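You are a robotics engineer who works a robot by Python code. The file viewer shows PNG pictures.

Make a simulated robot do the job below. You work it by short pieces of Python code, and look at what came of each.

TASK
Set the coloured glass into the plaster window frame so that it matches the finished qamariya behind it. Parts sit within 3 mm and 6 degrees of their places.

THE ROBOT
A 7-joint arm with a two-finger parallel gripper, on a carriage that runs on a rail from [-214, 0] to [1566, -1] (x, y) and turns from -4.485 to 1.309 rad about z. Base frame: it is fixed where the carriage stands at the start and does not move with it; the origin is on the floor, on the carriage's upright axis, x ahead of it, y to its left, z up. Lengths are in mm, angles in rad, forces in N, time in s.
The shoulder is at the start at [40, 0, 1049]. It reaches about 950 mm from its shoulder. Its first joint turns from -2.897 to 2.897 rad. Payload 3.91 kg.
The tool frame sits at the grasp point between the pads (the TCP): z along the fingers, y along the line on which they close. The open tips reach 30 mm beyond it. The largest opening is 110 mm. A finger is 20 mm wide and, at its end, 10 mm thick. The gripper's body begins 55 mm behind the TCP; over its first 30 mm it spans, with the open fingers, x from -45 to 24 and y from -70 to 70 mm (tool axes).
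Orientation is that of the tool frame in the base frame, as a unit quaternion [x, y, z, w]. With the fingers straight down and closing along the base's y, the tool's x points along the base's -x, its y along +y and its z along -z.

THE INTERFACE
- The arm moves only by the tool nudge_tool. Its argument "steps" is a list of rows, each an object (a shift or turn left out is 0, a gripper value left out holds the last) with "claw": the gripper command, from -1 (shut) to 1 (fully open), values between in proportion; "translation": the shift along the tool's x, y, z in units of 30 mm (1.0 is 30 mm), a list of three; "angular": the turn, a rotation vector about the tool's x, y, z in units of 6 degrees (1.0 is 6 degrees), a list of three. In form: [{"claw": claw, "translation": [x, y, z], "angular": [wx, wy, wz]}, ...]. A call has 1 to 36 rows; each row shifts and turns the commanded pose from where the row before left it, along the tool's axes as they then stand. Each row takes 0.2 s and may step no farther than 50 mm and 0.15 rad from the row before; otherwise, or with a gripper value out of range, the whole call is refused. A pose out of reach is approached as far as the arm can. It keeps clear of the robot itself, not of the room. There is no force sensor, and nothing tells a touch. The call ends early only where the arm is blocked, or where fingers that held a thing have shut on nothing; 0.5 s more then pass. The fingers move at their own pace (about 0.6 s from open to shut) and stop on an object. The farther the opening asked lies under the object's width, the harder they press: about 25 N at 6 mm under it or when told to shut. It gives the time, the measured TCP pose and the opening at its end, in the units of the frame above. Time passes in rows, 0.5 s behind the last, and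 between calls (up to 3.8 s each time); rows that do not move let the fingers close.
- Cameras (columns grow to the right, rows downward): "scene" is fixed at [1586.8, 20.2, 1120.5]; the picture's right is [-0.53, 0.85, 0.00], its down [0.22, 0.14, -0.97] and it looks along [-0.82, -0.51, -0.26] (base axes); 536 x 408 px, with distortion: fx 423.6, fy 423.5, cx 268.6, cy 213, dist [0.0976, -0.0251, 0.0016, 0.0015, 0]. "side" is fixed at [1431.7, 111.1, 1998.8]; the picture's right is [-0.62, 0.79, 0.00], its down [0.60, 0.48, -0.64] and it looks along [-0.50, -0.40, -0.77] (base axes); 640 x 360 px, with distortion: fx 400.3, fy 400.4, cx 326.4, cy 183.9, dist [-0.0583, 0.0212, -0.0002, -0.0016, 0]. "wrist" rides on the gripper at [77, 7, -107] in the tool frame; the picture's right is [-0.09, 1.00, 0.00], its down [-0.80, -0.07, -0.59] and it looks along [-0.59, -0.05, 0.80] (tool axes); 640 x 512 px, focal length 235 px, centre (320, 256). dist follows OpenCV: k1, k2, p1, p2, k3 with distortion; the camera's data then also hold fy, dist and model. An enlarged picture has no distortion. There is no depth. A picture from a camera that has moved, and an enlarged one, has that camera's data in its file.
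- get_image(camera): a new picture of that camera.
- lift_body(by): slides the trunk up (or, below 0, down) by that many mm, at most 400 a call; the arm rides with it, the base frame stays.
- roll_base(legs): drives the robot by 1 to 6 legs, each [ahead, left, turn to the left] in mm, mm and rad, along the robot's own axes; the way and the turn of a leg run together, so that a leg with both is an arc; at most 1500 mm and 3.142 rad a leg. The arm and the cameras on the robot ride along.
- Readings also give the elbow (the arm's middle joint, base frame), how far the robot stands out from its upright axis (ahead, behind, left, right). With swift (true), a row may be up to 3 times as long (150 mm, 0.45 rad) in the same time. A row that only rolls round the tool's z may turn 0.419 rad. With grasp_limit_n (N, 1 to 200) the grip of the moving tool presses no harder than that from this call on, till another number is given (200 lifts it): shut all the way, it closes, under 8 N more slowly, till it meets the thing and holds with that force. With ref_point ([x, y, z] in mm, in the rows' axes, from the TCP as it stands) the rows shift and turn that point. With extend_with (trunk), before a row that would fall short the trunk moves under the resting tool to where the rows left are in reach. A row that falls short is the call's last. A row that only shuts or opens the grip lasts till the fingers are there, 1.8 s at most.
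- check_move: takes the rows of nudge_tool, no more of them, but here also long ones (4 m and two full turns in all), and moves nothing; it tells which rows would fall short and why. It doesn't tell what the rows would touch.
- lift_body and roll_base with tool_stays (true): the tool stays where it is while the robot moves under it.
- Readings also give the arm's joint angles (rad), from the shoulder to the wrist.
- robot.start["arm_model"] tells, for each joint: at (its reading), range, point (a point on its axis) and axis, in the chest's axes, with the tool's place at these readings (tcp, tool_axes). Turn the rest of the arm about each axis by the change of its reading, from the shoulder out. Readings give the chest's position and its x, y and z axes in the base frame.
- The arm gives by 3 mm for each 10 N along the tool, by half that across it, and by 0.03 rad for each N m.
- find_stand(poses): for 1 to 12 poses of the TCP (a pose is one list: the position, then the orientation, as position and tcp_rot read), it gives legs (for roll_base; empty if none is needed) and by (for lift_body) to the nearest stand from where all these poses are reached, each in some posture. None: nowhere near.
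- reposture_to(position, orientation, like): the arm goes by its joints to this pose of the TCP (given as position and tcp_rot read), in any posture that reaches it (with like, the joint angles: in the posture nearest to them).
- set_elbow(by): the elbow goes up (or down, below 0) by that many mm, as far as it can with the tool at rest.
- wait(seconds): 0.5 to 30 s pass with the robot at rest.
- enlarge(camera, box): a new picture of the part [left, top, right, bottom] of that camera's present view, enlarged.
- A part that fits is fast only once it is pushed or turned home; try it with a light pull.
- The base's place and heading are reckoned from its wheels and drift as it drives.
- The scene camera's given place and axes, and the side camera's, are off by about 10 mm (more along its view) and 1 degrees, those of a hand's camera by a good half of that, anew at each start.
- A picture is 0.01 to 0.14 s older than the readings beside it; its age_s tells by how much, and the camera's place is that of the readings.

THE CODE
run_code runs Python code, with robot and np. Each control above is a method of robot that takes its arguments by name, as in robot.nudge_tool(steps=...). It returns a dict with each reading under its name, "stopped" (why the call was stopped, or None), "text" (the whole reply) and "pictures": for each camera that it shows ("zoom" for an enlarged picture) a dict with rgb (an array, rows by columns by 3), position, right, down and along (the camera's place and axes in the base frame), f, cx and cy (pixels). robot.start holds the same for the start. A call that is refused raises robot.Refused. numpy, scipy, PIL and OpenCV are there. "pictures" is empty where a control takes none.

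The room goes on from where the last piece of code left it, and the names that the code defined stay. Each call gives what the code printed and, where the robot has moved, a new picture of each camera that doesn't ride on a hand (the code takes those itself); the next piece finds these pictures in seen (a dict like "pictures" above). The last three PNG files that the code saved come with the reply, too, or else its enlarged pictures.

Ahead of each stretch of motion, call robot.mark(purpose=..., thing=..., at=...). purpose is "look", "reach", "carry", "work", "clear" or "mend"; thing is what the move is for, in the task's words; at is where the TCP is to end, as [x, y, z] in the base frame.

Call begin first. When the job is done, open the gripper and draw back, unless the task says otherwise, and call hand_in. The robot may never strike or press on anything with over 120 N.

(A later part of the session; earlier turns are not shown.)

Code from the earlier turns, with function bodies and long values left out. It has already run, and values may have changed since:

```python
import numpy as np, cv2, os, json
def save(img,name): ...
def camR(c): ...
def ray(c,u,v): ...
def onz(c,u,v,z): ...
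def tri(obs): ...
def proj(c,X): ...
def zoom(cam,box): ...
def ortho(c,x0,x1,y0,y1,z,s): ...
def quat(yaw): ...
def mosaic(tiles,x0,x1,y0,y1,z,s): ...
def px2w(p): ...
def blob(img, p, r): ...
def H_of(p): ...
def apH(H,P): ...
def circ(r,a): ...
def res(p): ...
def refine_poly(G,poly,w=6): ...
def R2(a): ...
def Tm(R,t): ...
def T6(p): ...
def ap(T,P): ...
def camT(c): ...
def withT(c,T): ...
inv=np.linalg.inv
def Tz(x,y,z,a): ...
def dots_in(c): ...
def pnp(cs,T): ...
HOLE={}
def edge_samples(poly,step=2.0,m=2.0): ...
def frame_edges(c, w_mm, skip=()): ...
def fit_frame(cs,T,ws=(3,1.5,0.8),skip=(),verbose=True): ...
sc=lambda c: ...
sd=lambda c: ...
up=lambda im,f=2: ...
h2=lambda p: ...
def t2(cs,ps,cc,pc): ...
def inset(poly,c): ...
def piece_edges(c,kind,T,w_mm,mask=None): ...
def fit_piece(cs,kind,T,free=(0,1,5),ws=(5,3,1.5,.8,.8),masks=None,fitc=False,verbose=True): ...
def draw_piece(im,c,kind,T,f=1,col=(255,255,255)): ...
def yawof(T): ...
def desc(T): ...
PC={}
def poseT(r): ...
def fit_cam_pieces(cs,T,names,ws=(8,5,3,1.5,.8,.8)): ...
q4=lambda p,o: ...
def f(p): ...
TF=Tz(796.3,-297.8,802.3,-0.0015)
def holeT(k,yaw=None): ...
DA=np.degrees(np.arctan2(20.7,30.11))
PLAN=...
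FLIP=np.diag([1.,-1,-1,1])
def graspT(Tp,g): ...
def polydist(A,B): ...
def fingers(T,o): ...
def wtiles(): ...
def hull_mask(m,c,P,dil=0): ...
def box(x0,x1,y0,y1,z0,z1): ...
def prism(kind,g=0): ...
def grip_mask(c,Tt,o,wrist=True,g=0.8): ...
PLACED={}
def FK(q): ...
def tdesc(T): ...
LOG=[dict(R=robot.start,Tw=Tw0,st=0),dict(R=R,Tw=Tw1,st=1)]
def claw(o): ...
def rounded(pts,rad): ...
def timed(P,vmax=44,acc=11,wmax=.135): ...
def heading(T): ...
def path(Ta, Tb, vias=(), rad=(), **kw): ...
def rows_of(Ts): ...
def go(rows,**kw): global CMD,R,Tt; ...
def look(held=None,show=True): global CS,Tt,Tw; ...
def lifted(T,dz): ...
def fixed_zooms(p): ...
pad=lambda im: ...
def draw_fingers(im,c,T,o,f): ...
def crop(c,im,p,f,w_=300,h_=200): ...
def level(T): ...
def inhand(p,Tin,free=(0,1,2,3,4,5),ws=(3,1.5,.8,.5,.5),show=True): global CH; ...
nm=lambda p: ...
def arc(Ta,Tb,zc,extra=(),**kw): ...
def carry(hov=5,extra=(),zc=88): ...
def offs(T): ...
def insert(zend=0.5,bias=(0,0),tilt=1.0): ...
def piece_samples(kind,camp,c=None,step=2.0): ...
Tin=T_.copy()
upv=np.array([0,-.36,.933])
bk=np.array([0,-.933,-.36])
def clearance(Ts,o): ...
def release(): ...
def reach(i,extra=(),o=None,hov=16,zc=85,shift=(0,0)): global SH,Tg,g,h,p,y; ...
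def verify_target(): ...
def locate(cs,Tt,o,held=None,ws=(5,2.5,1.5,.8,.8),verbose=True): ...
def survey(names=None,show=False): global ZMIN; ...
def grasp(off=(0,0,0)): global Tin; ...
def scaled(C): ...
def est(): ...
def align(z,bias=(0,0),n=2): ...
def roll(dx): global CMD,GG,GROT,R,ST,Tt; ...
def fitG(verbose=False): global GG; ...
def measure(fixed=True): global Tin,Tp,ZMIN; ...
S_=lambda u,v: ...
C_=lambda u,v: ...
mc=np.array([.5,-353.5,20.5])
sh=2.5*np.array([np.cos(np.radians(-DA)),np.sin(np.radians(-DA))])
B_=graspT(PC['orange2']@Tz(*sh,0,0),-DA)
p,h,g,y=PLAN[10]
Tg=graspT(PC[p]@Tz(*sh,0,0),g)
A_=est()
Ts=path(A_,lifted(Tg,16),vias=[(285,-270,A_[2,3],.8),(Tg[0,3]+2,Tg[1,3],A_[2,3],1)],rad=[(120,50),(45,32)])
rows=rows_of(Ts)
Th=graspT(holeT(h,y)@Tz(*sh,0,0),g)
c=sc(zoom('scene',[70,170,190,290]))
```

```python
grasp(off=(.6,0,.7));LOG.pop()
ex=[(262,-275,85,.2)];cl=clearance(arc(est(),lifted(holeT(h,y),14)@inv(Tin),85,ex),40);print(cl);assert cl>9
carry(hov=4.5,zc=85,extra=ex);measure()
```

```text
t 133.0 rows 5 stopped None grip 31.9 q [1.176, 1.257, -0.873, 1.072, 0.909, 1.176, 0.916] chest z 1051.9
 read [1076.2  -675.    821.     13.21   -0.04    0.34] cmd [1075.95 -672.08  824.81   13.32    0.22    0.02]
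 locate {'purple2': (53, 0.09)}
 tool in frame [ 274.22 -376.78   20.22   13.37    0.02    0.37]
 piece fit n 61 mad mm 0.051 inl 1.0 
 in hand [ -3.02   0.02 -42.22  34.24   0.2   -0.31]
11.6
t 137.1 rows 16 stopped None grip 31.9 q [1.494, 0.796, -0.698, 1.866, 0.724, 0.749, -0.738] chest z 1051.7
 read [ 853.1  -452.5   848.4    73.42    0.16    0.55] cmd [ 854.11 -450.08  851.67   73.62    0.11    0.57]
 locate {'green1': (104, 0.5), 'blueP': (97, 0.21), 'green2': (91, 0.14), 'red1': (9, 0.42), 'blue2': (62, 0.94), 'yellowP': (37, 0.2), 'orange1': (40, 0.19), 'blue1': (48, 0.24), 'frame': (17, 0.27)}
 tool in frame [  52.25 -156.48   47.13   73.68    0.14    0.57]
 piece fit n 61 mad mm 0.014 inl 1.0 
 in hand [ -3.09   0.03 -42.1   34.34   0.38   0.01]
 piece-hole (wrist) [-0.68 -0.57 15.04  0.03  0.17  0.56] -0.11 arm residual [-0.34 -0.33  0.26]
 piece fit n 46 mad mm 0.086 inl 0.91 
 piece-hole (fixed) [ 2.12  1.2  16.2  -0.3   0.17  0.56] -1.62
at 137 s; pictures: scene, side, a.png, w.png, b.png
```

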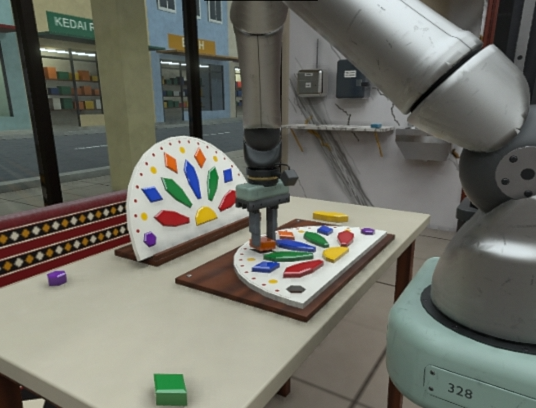

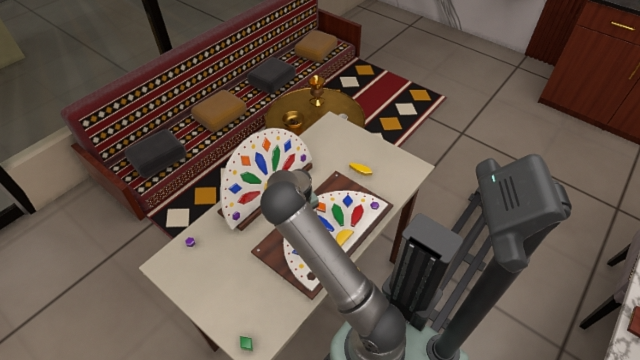

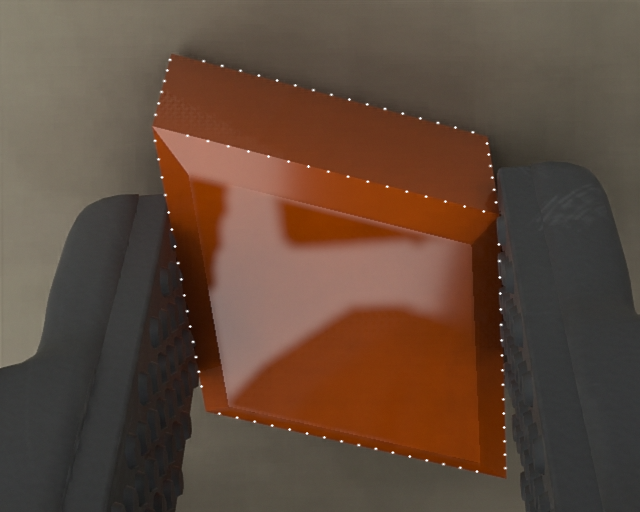

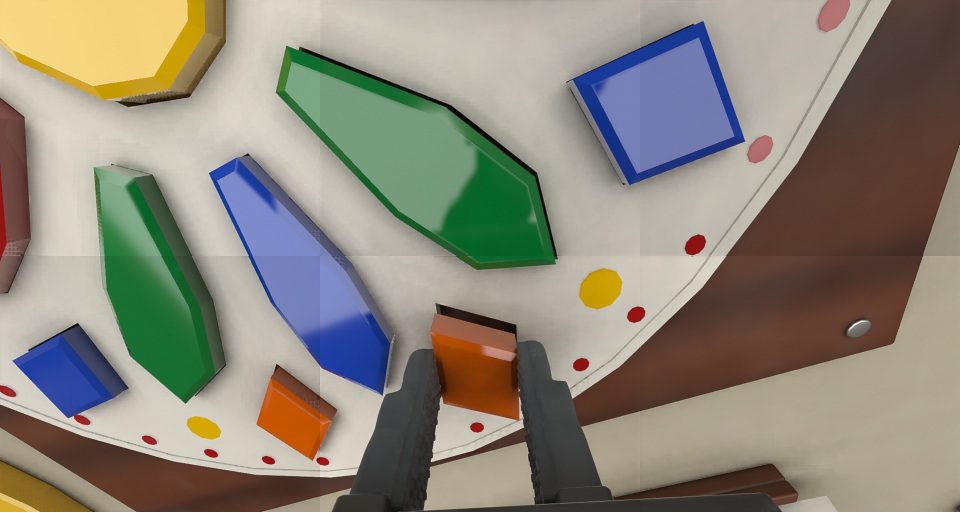

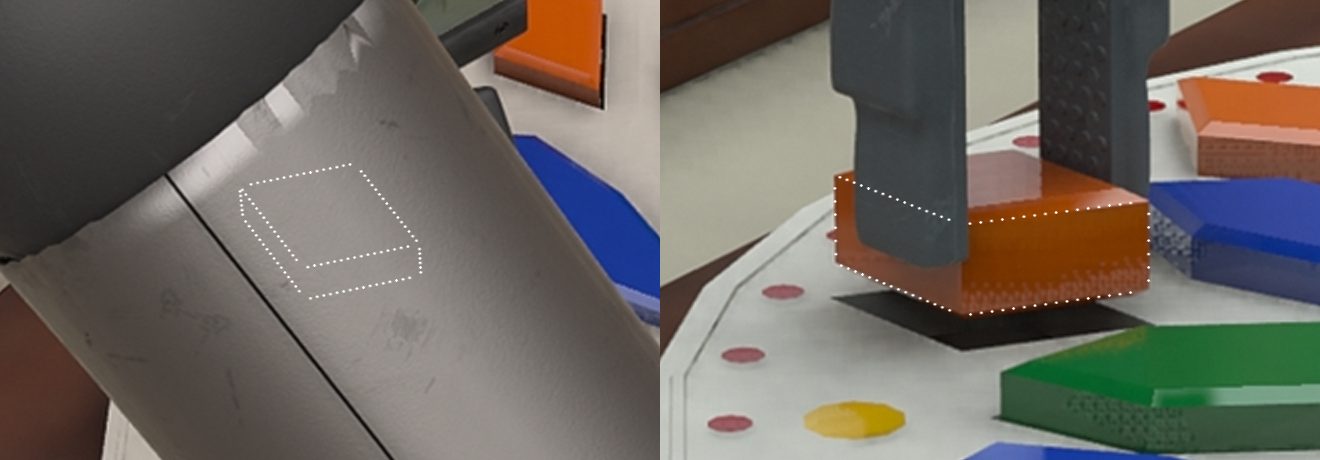

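```python
insert(zend=0.1,bias=(-.45,-.35),tilt=0);measure()
```

```text
t 138.6 rows 6 stopped None grip 31.9 q [1.51, 0.82, -0.674, 1.866, 0.745, 0.723, -0.752] chest z 1051.8
 read [ 854.   -452.7   834.9    73.42    0.16    0.55] cmd [ 854.35 -449.86  836.65   73.59    0.11    0.57]
 locate {'green1': (104, 0.58), 'blueP': (92, 0.22), 'green2': (93, 0.16), 'blue2': (61, 0.78), 'yellowP': (11, 0.18), 'orange1': (46, 0.22), 'blue1': (39, 0.42)}
 tool in frame [  52.75 -156.58   32.43   73.68    0.15    0.58]
 piece fit n 38 mad mm 0.011 inl 1.0 
 in hand [ -3.09   0.05 -42.1   34.33   0.38   0.01]
 piece-hole (wrist) [-0.22 -0.68  0.33  0.02  0.18  0.57] 0.09 arm residual [-0.1  -0.51  0.36]
 piece fit n 11 mad mm 0.076 inl 1.0 
 piece-hole (fixed) [-0.61 -0.87  0.26  0.86  0.17  0.58] -0.46
at 139 s; pictures: scene, side, w.png, b.png
```

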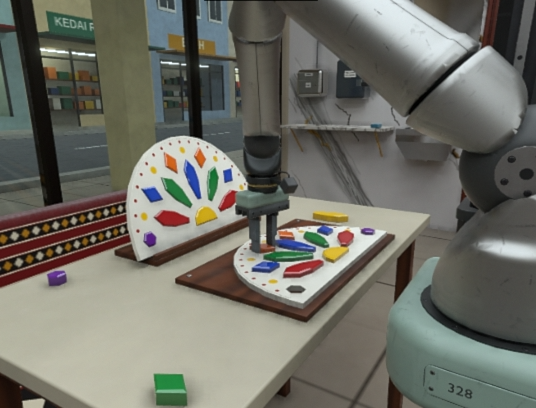

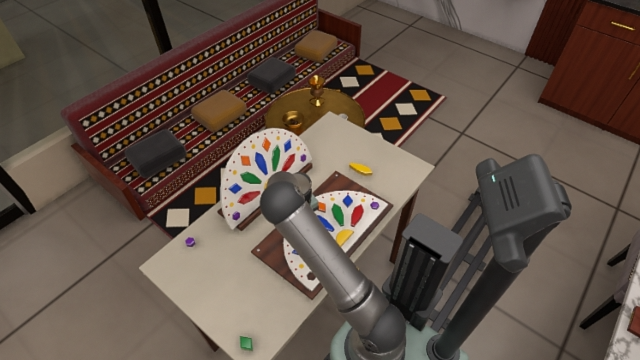

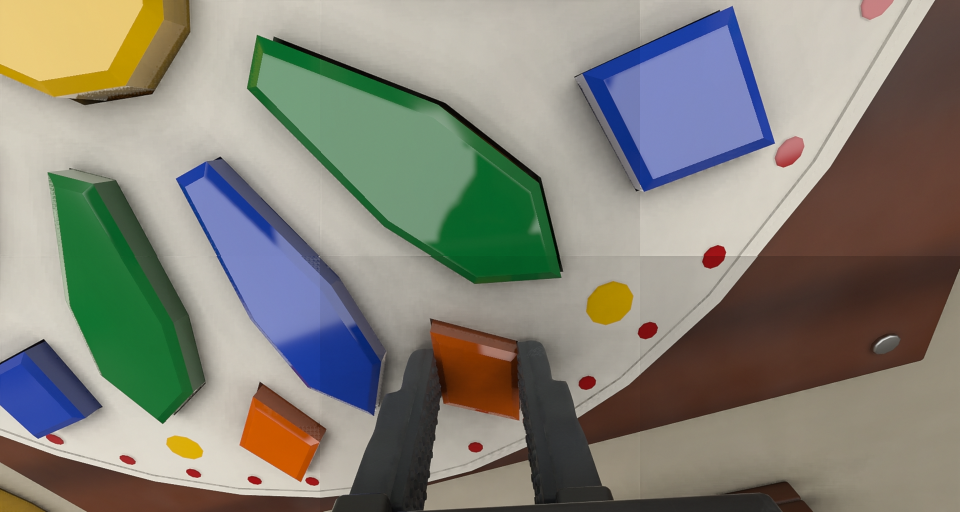

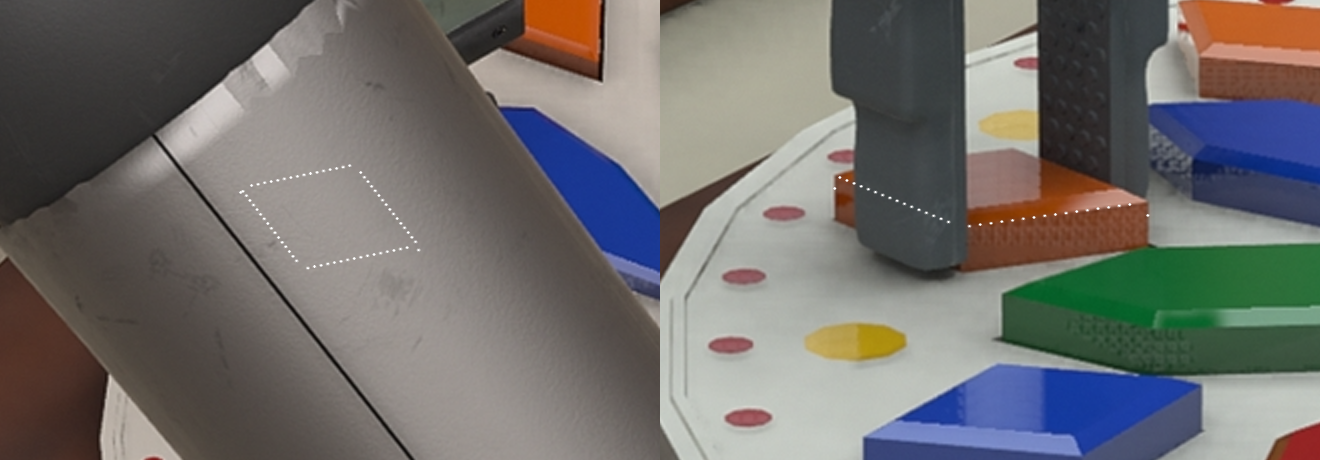

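```python
release();reach(11,zc=78,hov=17,extra=[(300,-280,78,.7)]);survey(['orange2'],show=True);print(fitG())
```

```text
t 139.2 rows 1 stopped None grip 39.1 q [1.51, 0.82, -0.674, 1.866, 0.744, 0.723, -0.752] chest z 1051.7
 read [ 854.2  -452.9   834.9    73.42    0.07    0.48] cmd [ 854.35 -449.86  836.65   73.59    0.11    0.57]
clear of model 64.6
t 143.0 rows 17 stopped None grip 47.1 q [1.274, 1.339, -0.688, 0.635, 0.695, 1.307, 0.337] chest z 1050.0
 read [1148.7  -723.7   839.5    64.84    0.1     0.06] cmd [1148.41 -721.63  840.81   64.59    0.09    0.15]
 locate {'purple2': (48, 0.09)}
 tool in frame [ 346.36 -426.27   36.02   64.93    0.08    0.06]
 target [ 346.09 -425.77   20.     64.73    0.      0.  ]
 piece fit n 51 mad mm 0.037 inl 1.0 
 target piece shift [ 0.02 -0.14 -0.    0.1   0.    0.  ]
 piece fit n 104 mad mm 0.036 inl 0.96 
   orange2 from hole [ 0.32 -0.66  0.   -0.07 -0.   -0.12]
[ 0.19 -0.44 -0.71 -0.06  0.07  0.19]
at 143 s; pictures: scene, side, w.png, a.png, s.png
```

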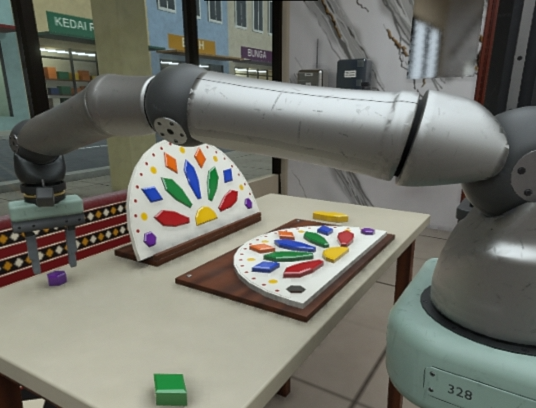

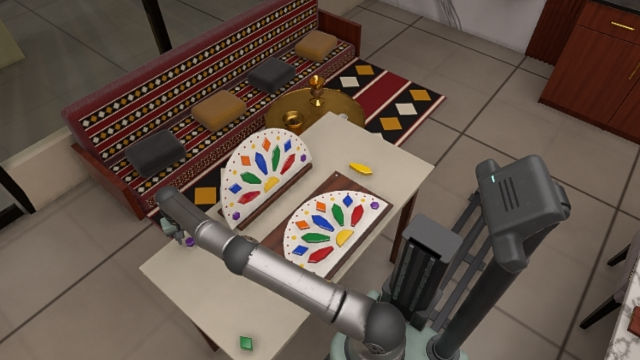

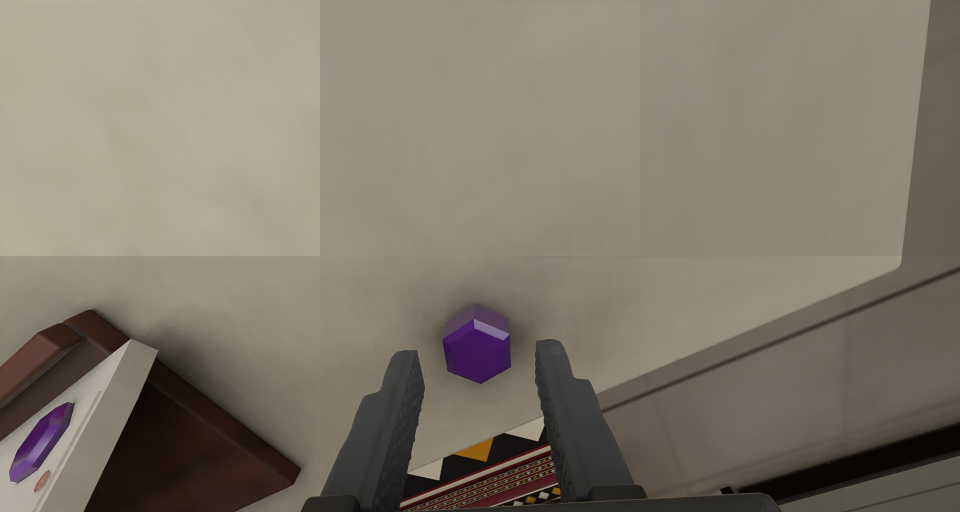

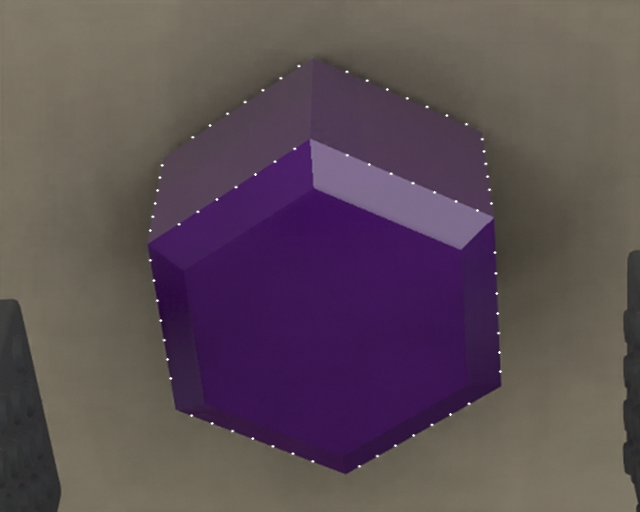

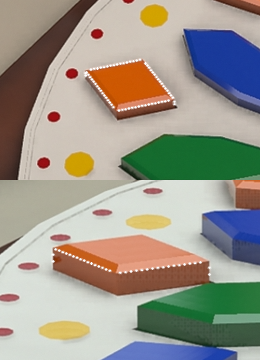

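```python
grasp(off=(0,.3,.6));LOG.pop()
ex=[(320,-290,85,.3)];cl=clearance(arc(est(),lifted(holeT(h,y),14)@inv(Tin),85,ex),40);print(cl);assert cl>15
carry(hov=5,zc=85,extra=ex);measure()
```

```text
t 145.2 rows 5 stopped None grip 28.7 q [1.276, 1.36, -0.681, 0.634, 0.696, 1.285, 0.337] chest z 1050.0
 read [1148.6  -722.5   822.6    64.84    0.1     0.06] cmd [1148.29 -721.27  824.6    64.58    0.09    0.13]
 locate {}
 tool in frame [ 346.23 -425.1    19.25   64.93    0.11    0.07]
 piece fit n 39 mad mm 0.054 inl 1.0 
 in hand [  0.97  -0.08 -41.25 -60.16  -0.12   0.06]
73.3
t 149.2 rows 18 stopped None grip 28.7 q [1.216, 0.492, -0.707, 2.468, 0.859, 0.417, -0.583] chest z 1049.9
 read [ 983.6  -305.4   847.7    60.26    0.31   -0.08] cmd [ 983.91 -301.89  850.62   60.01    0.21    0.19]
 locate {'red2': (53, 0.13), 'frame': (14, 0.07), 'blue2': (34, 0.08)}
 tool in frame [181.64  -9.9   46.35  60.42   0.33  -0.02]
 piece fit n 44 mad mm 0.009 inl 1.0 
 in hand [  0.22   0.09 -42.16 -60.26   0.22  -0.17]
 piece-hole (wrist) [-0.28 -2.03 14.19  0.16  0.37 -0.47] -1.29 arm residual [ 0.25 -1.09  0.12]
 piece fit n 29 mad mm 0.045 inl 0.97 
 piece-hole (fixed) [-2.52 -2.88 13.12 -0.31  0.36 -0.47] -2.99
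at 149 s; pictures: scene, side, a.png, w.png, b.png
```

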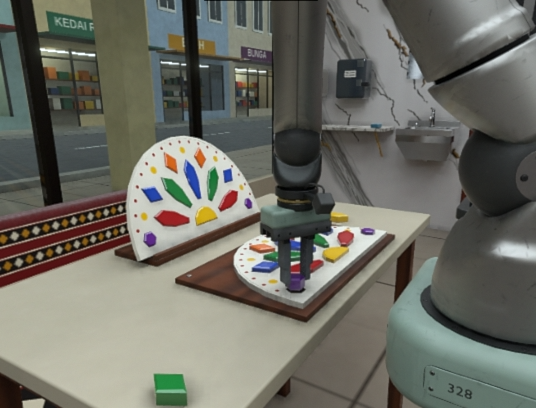

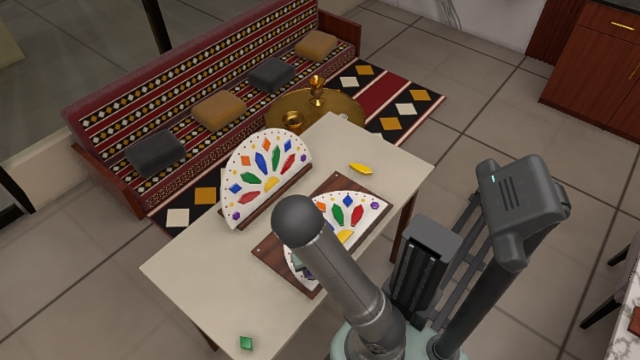

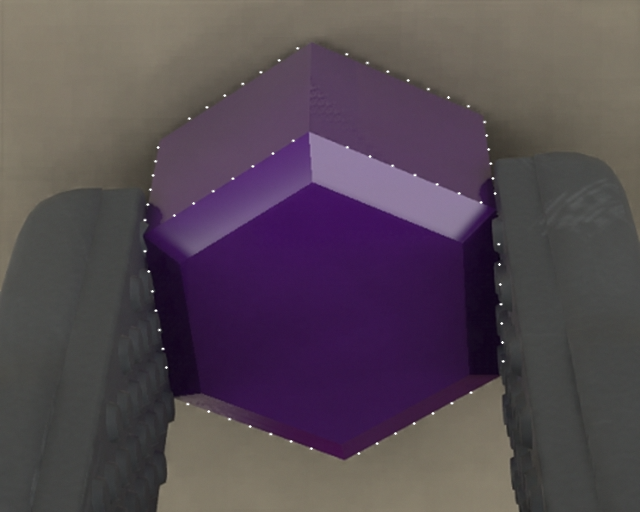

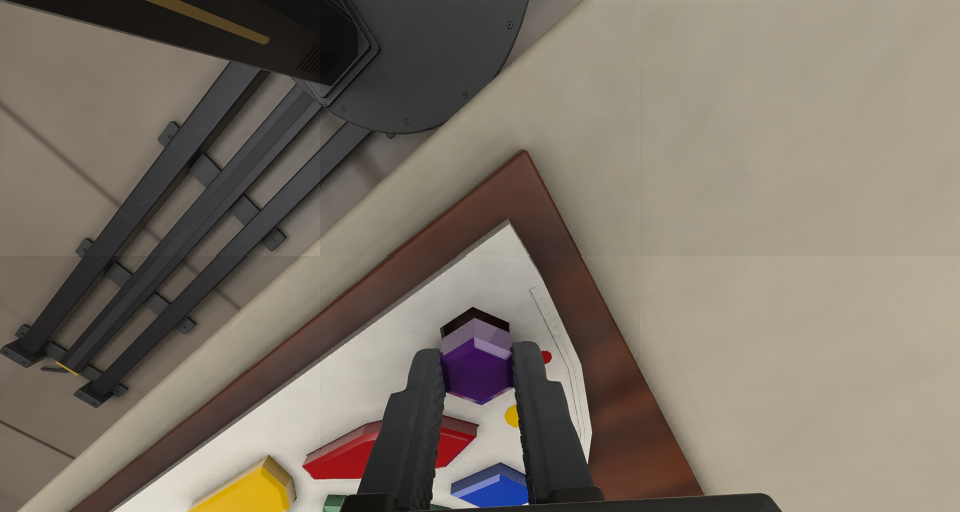

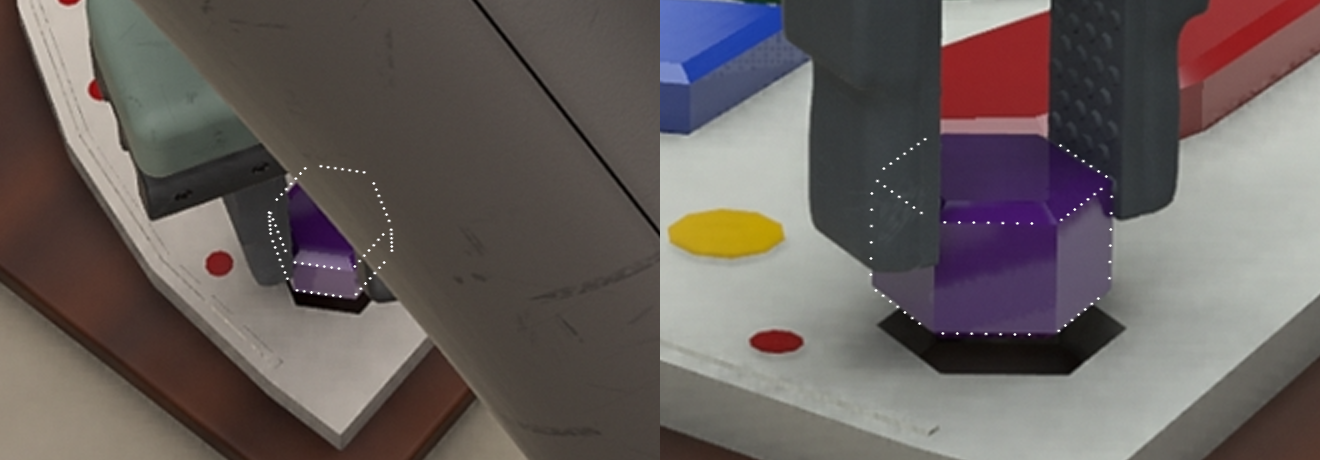

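```python
insert(zend=0.1,bias=(-.3,-.45),tilt=0);measure()
```

```text
t 150.6 rows 6 stopped None grip 28.7 q [1.283, 0.52, -0.634, 2.473, 0.93, 0.375, -0.653] chest z 1049.9
 read [ 982.6  -301.9   835.     60.1     0.16   -0.04] cmd [ 983.86 -300.25  836.46   59.85    0.21    0.19]
 locate {'red2': (45, 0.18), 'blue2': (16, 0.13)}
 tool in frame [181.8   -7.68  32.79  60.45   0.27  -0.  ]
 piece fit n 27 mad mm 0.013 inl 1.0 
 in hand [  0.25   0.06 -42.16 -60.34   0.22  -0.17]
 piece-hole (wrist) [-0.07  0.25  0.63  0.11  0.36 -0.41] 0.48 arm residual [ 0.42 -0.45  0.57]
 piece fit n 9 mad mm 0.014 inl 1.0 
 piece-hole (fixed) [ 4.09  2.45  2.76 -0.29  0.35 -0.41] -4.07
at 151 s; pictures: scene, side, w.png, b.png
```

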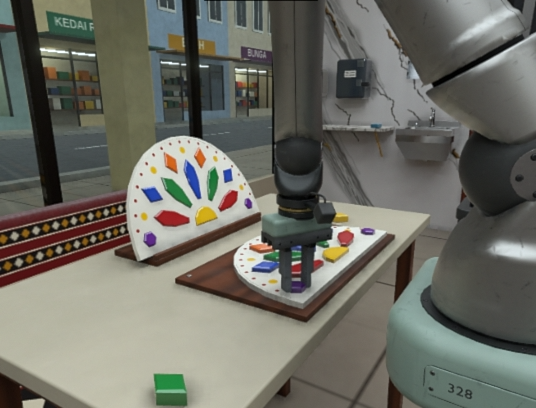

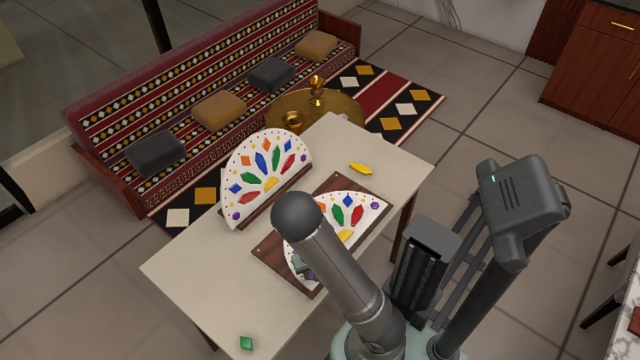

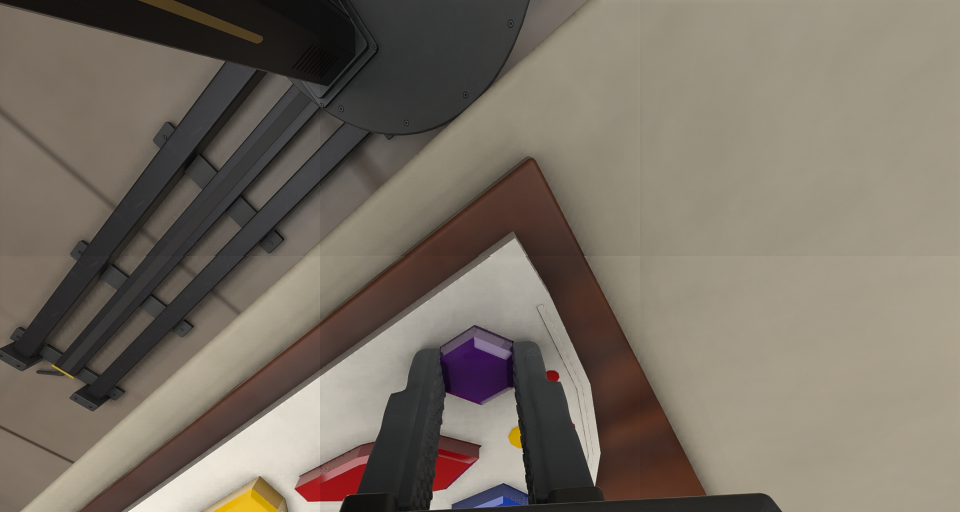

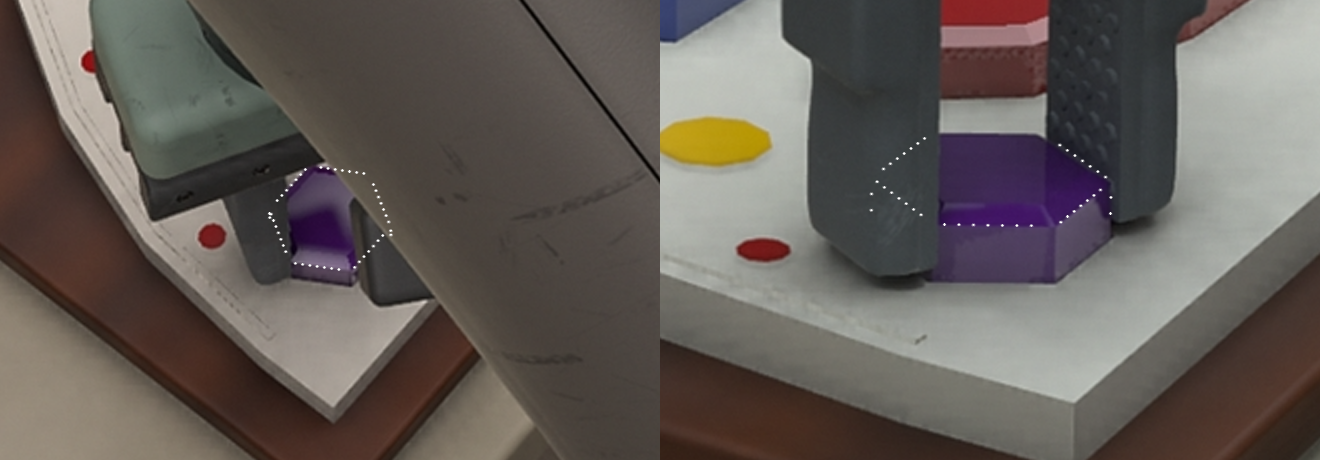

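```python
release()
A_=est();B_=Tz(440,-190,150,heading(A_))@FLIP
Ts=path(A_,B_,vias=[(A_[0,3],A_[1,3],110,0)],rad=[(50,90)]);rows=rows_of(Ts);rows[4]['claw']=1
ck=robot.check_move(steps=rows)['text'];assert ck.startswith('every row'),ck
robot.mark(purpose='clear',thing='plaster window frame',at=(TF@B_)[:3,3].tolist())
go(rows)
survey(show=True)
c=zoom('side',[200,120,420,300]);c2=zoom('scene',[110,125,410,330])
save(up(c['rgb']),'a.png');save(up(c2['rgb']),'b.png')
```

```text
t 151.6 rows 1 stopped None grip 36.4 q [1.286, 0.522, -0.63, 2.473, 0.934, 0.374, -0.656] chest z 1049.9
 read [ 983.1  -302.9   834.8    60.26    0.31   -0.08] cmd [ 983.86 -300.25  836.46   59.85    0.21    0.19]
t 154.7 rows 14 stopped None grip 109.3 q [0.581, 0.693, -0.904, 1.777, 0.637, 0.993, 0.354] chest z 1049.5
 read [1243.5  -489.3   952.2    60.1     0.26    0.02] cmd [1243.52 -484.7   954.17   59.85    0.09    0.13]
 piece fit n 120 mad mm 0.041 inl 0.86 
   orange1 from hole [-0.04 -0.89 -0.05 -0.03  0.19 -0.  ]
 piece fit n 167 mad mm 0.045 inl 0.94 
   halfY from hole [ 0.23  0.43 -0.16 -0.3   0.1   0.06]
 piece fit n 294 mad mm 0.087 inl 0.86 
   yellowP moved [ 0.01 -0.08 -0.34 -0.11 -0.02 -0.65]
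 piece fit n 174 mad mm 0.033 inl 0.99 
   green1 from hole [-0.92  0.32  0.04 -0.1  -0.07 -0.1 ]
 piece fit n 174 mad mm 0.028 inl 0.97 
   blueP from hole [ 0.38 -0.07 -0.1  -0.13 -0.01 -0.  ]
 piece fit n 77 mad mm 0.049 inl 0.94 
   purple1 from hole [ 0.78 -0.18 -0.05  0.42  0.07 -0.01]
 piece fit n 104 mad mm 0.023 inl 0.97 
   blue1 from hole [-0.22 -0.33 -0.03  0.04  0.19  0.03]
 piece fit n 195 mad mm 0.063 inl 0.88 
   red1 from hole [-0.13 -0.36 -0.19 -0.4   0.09  0.48]
 piece fit n 183 mad mm 0.044 inl 0.99 
   red2 from hole [-0.3  -0.    0.06 -0.11  0.08 -0.05]
 piece fit n 104 mad mm 0.03 inl 1.0 
   blue2 from hole [-0.55  0.56  0.16 -0.33  0.24 -0.35]
 piece fit n 196 mad mm 0.051 inl 0.84 
   green2 from hole [ 0.85  0.11 -0.16  0.35  0.02  0.52]
 piece fit n 104 mad mm 0.034 inl 0.97 
   orange2 from hole [ 0.12 -0.76 -0.15 -0.02 -0.03 -0.33]
 piece fit n 85 mad mm 0.068 inl 0.89 
   purple2 from hole [-0.24 -0.03 -0.09 -0.08 -0.01  0.1 ]
 piece fit n 159 mad mm 0.047 inl 0.93 
   greenD moved [-0.16  0.08  0.22 -0.03  0.07  0.47]
at 155 s; pictures: scene, side, s.png, a.png, b.png
```

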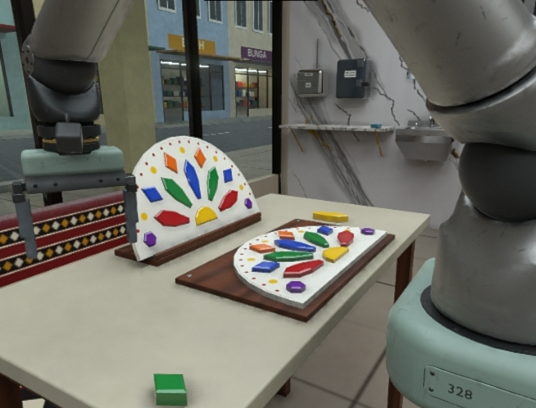

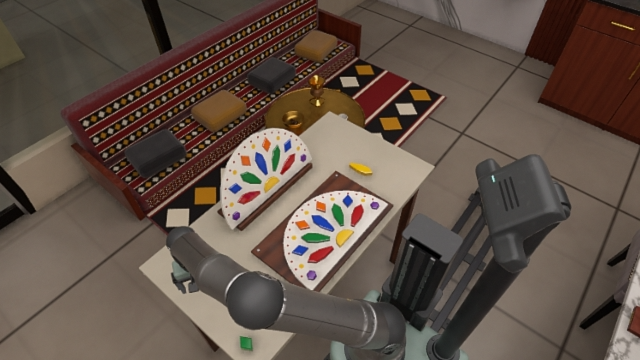

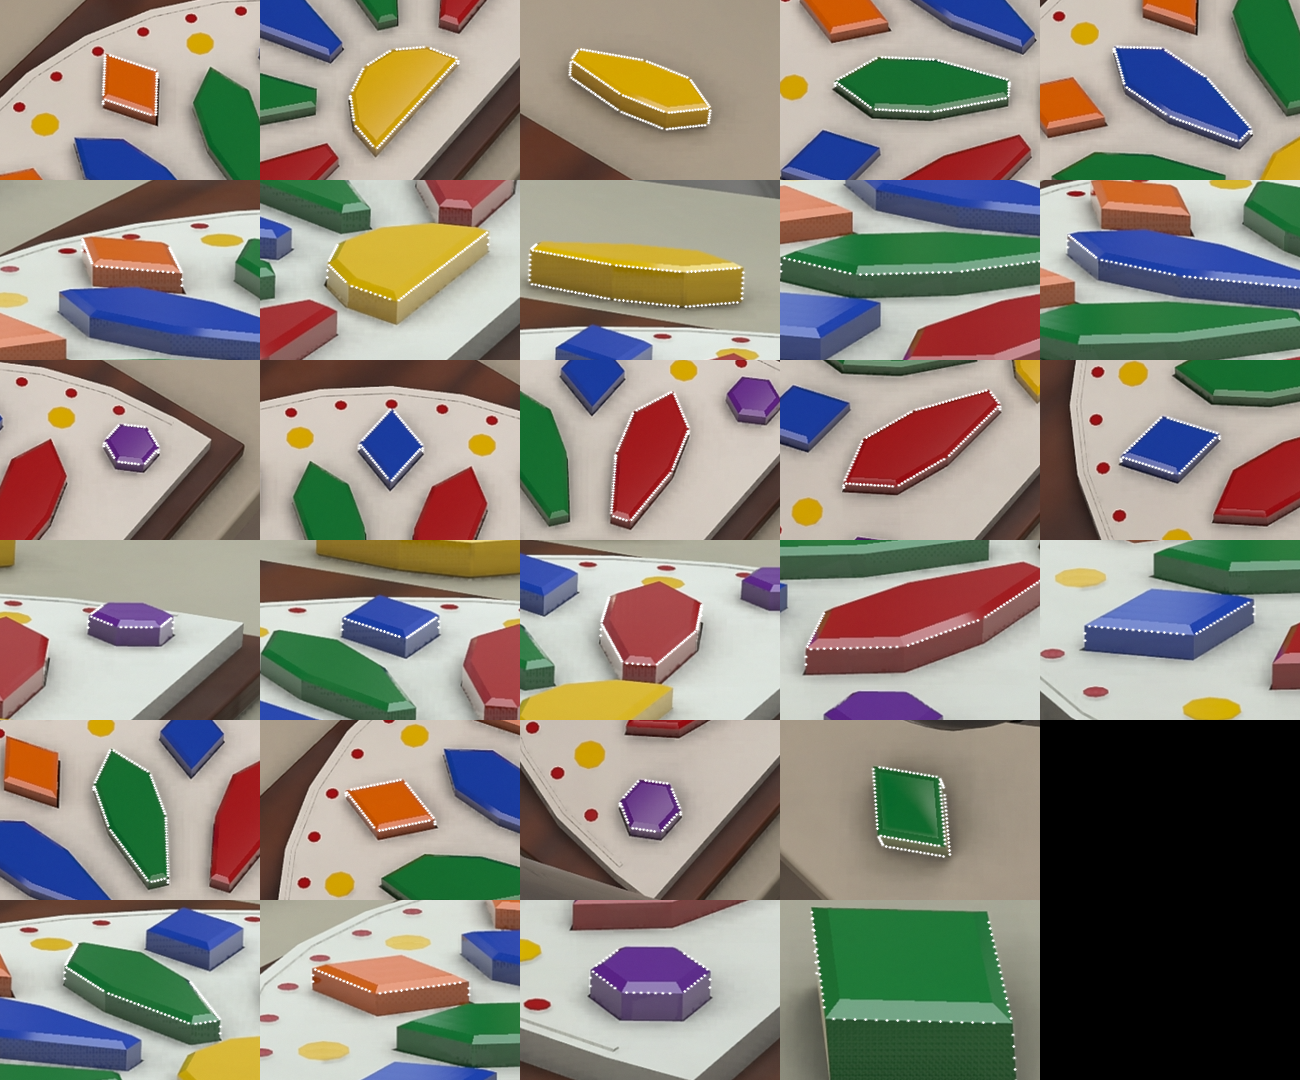

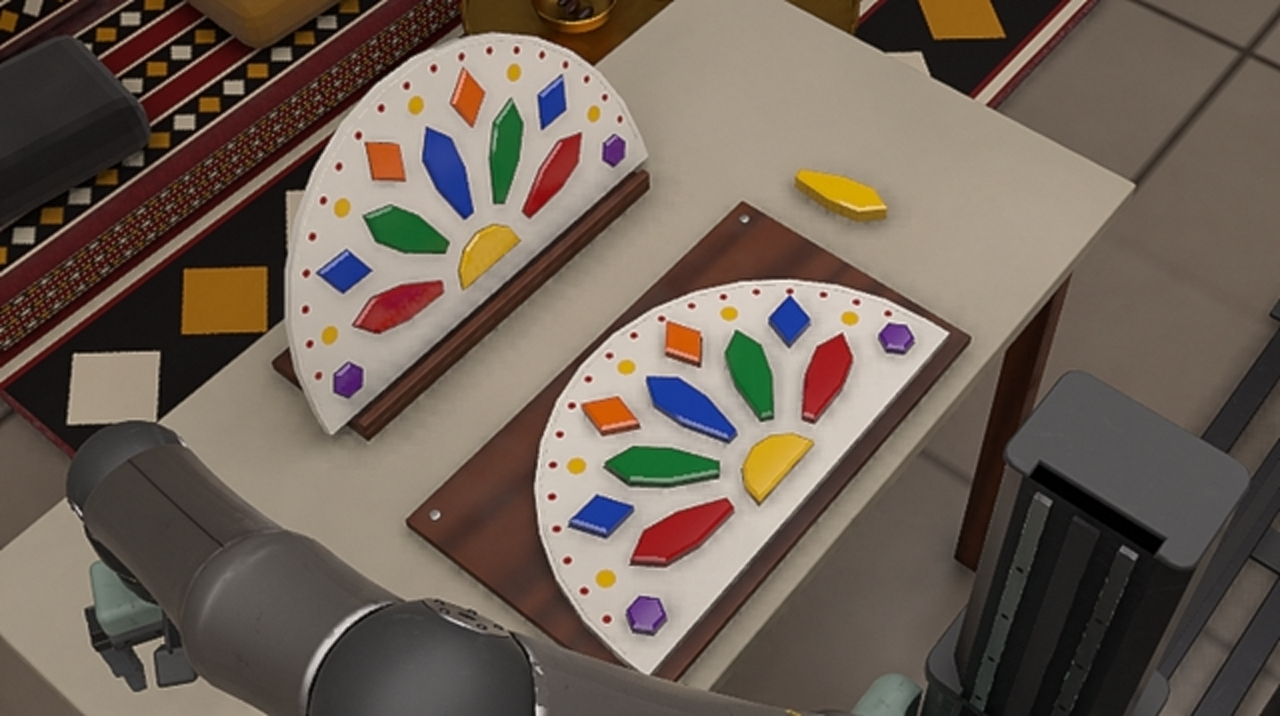

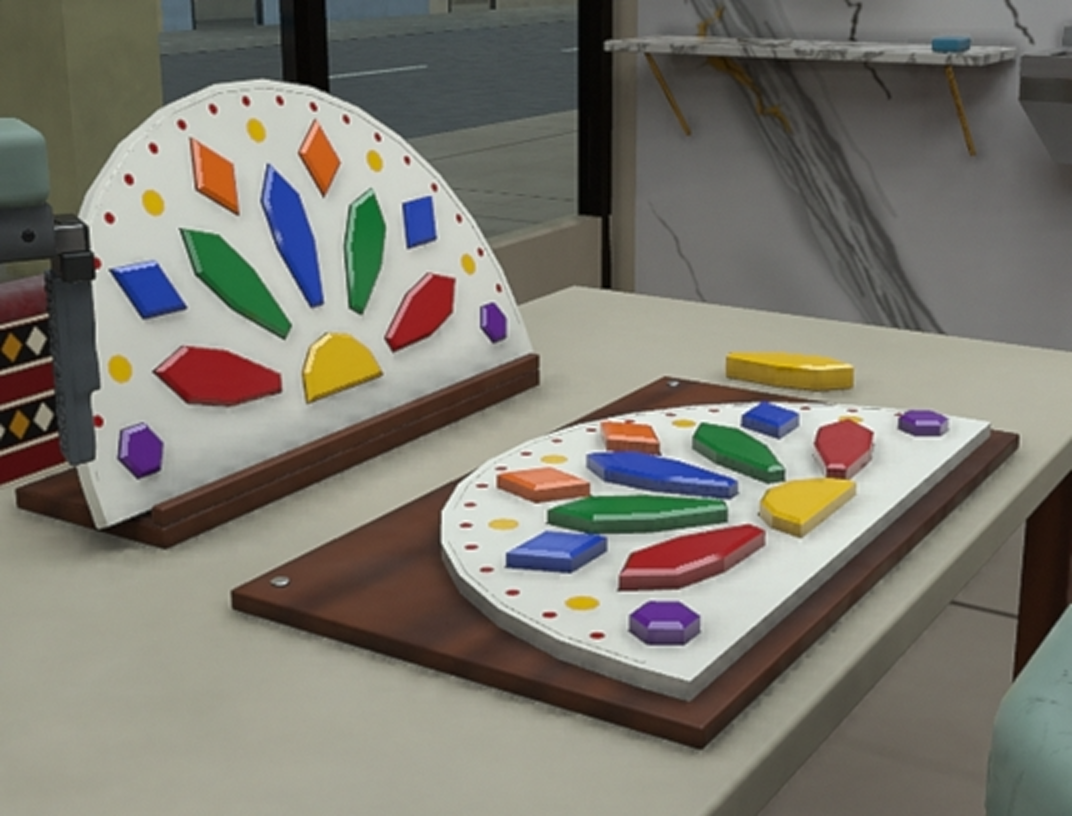

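Request:
hand_in()

```text
Handed in.
```

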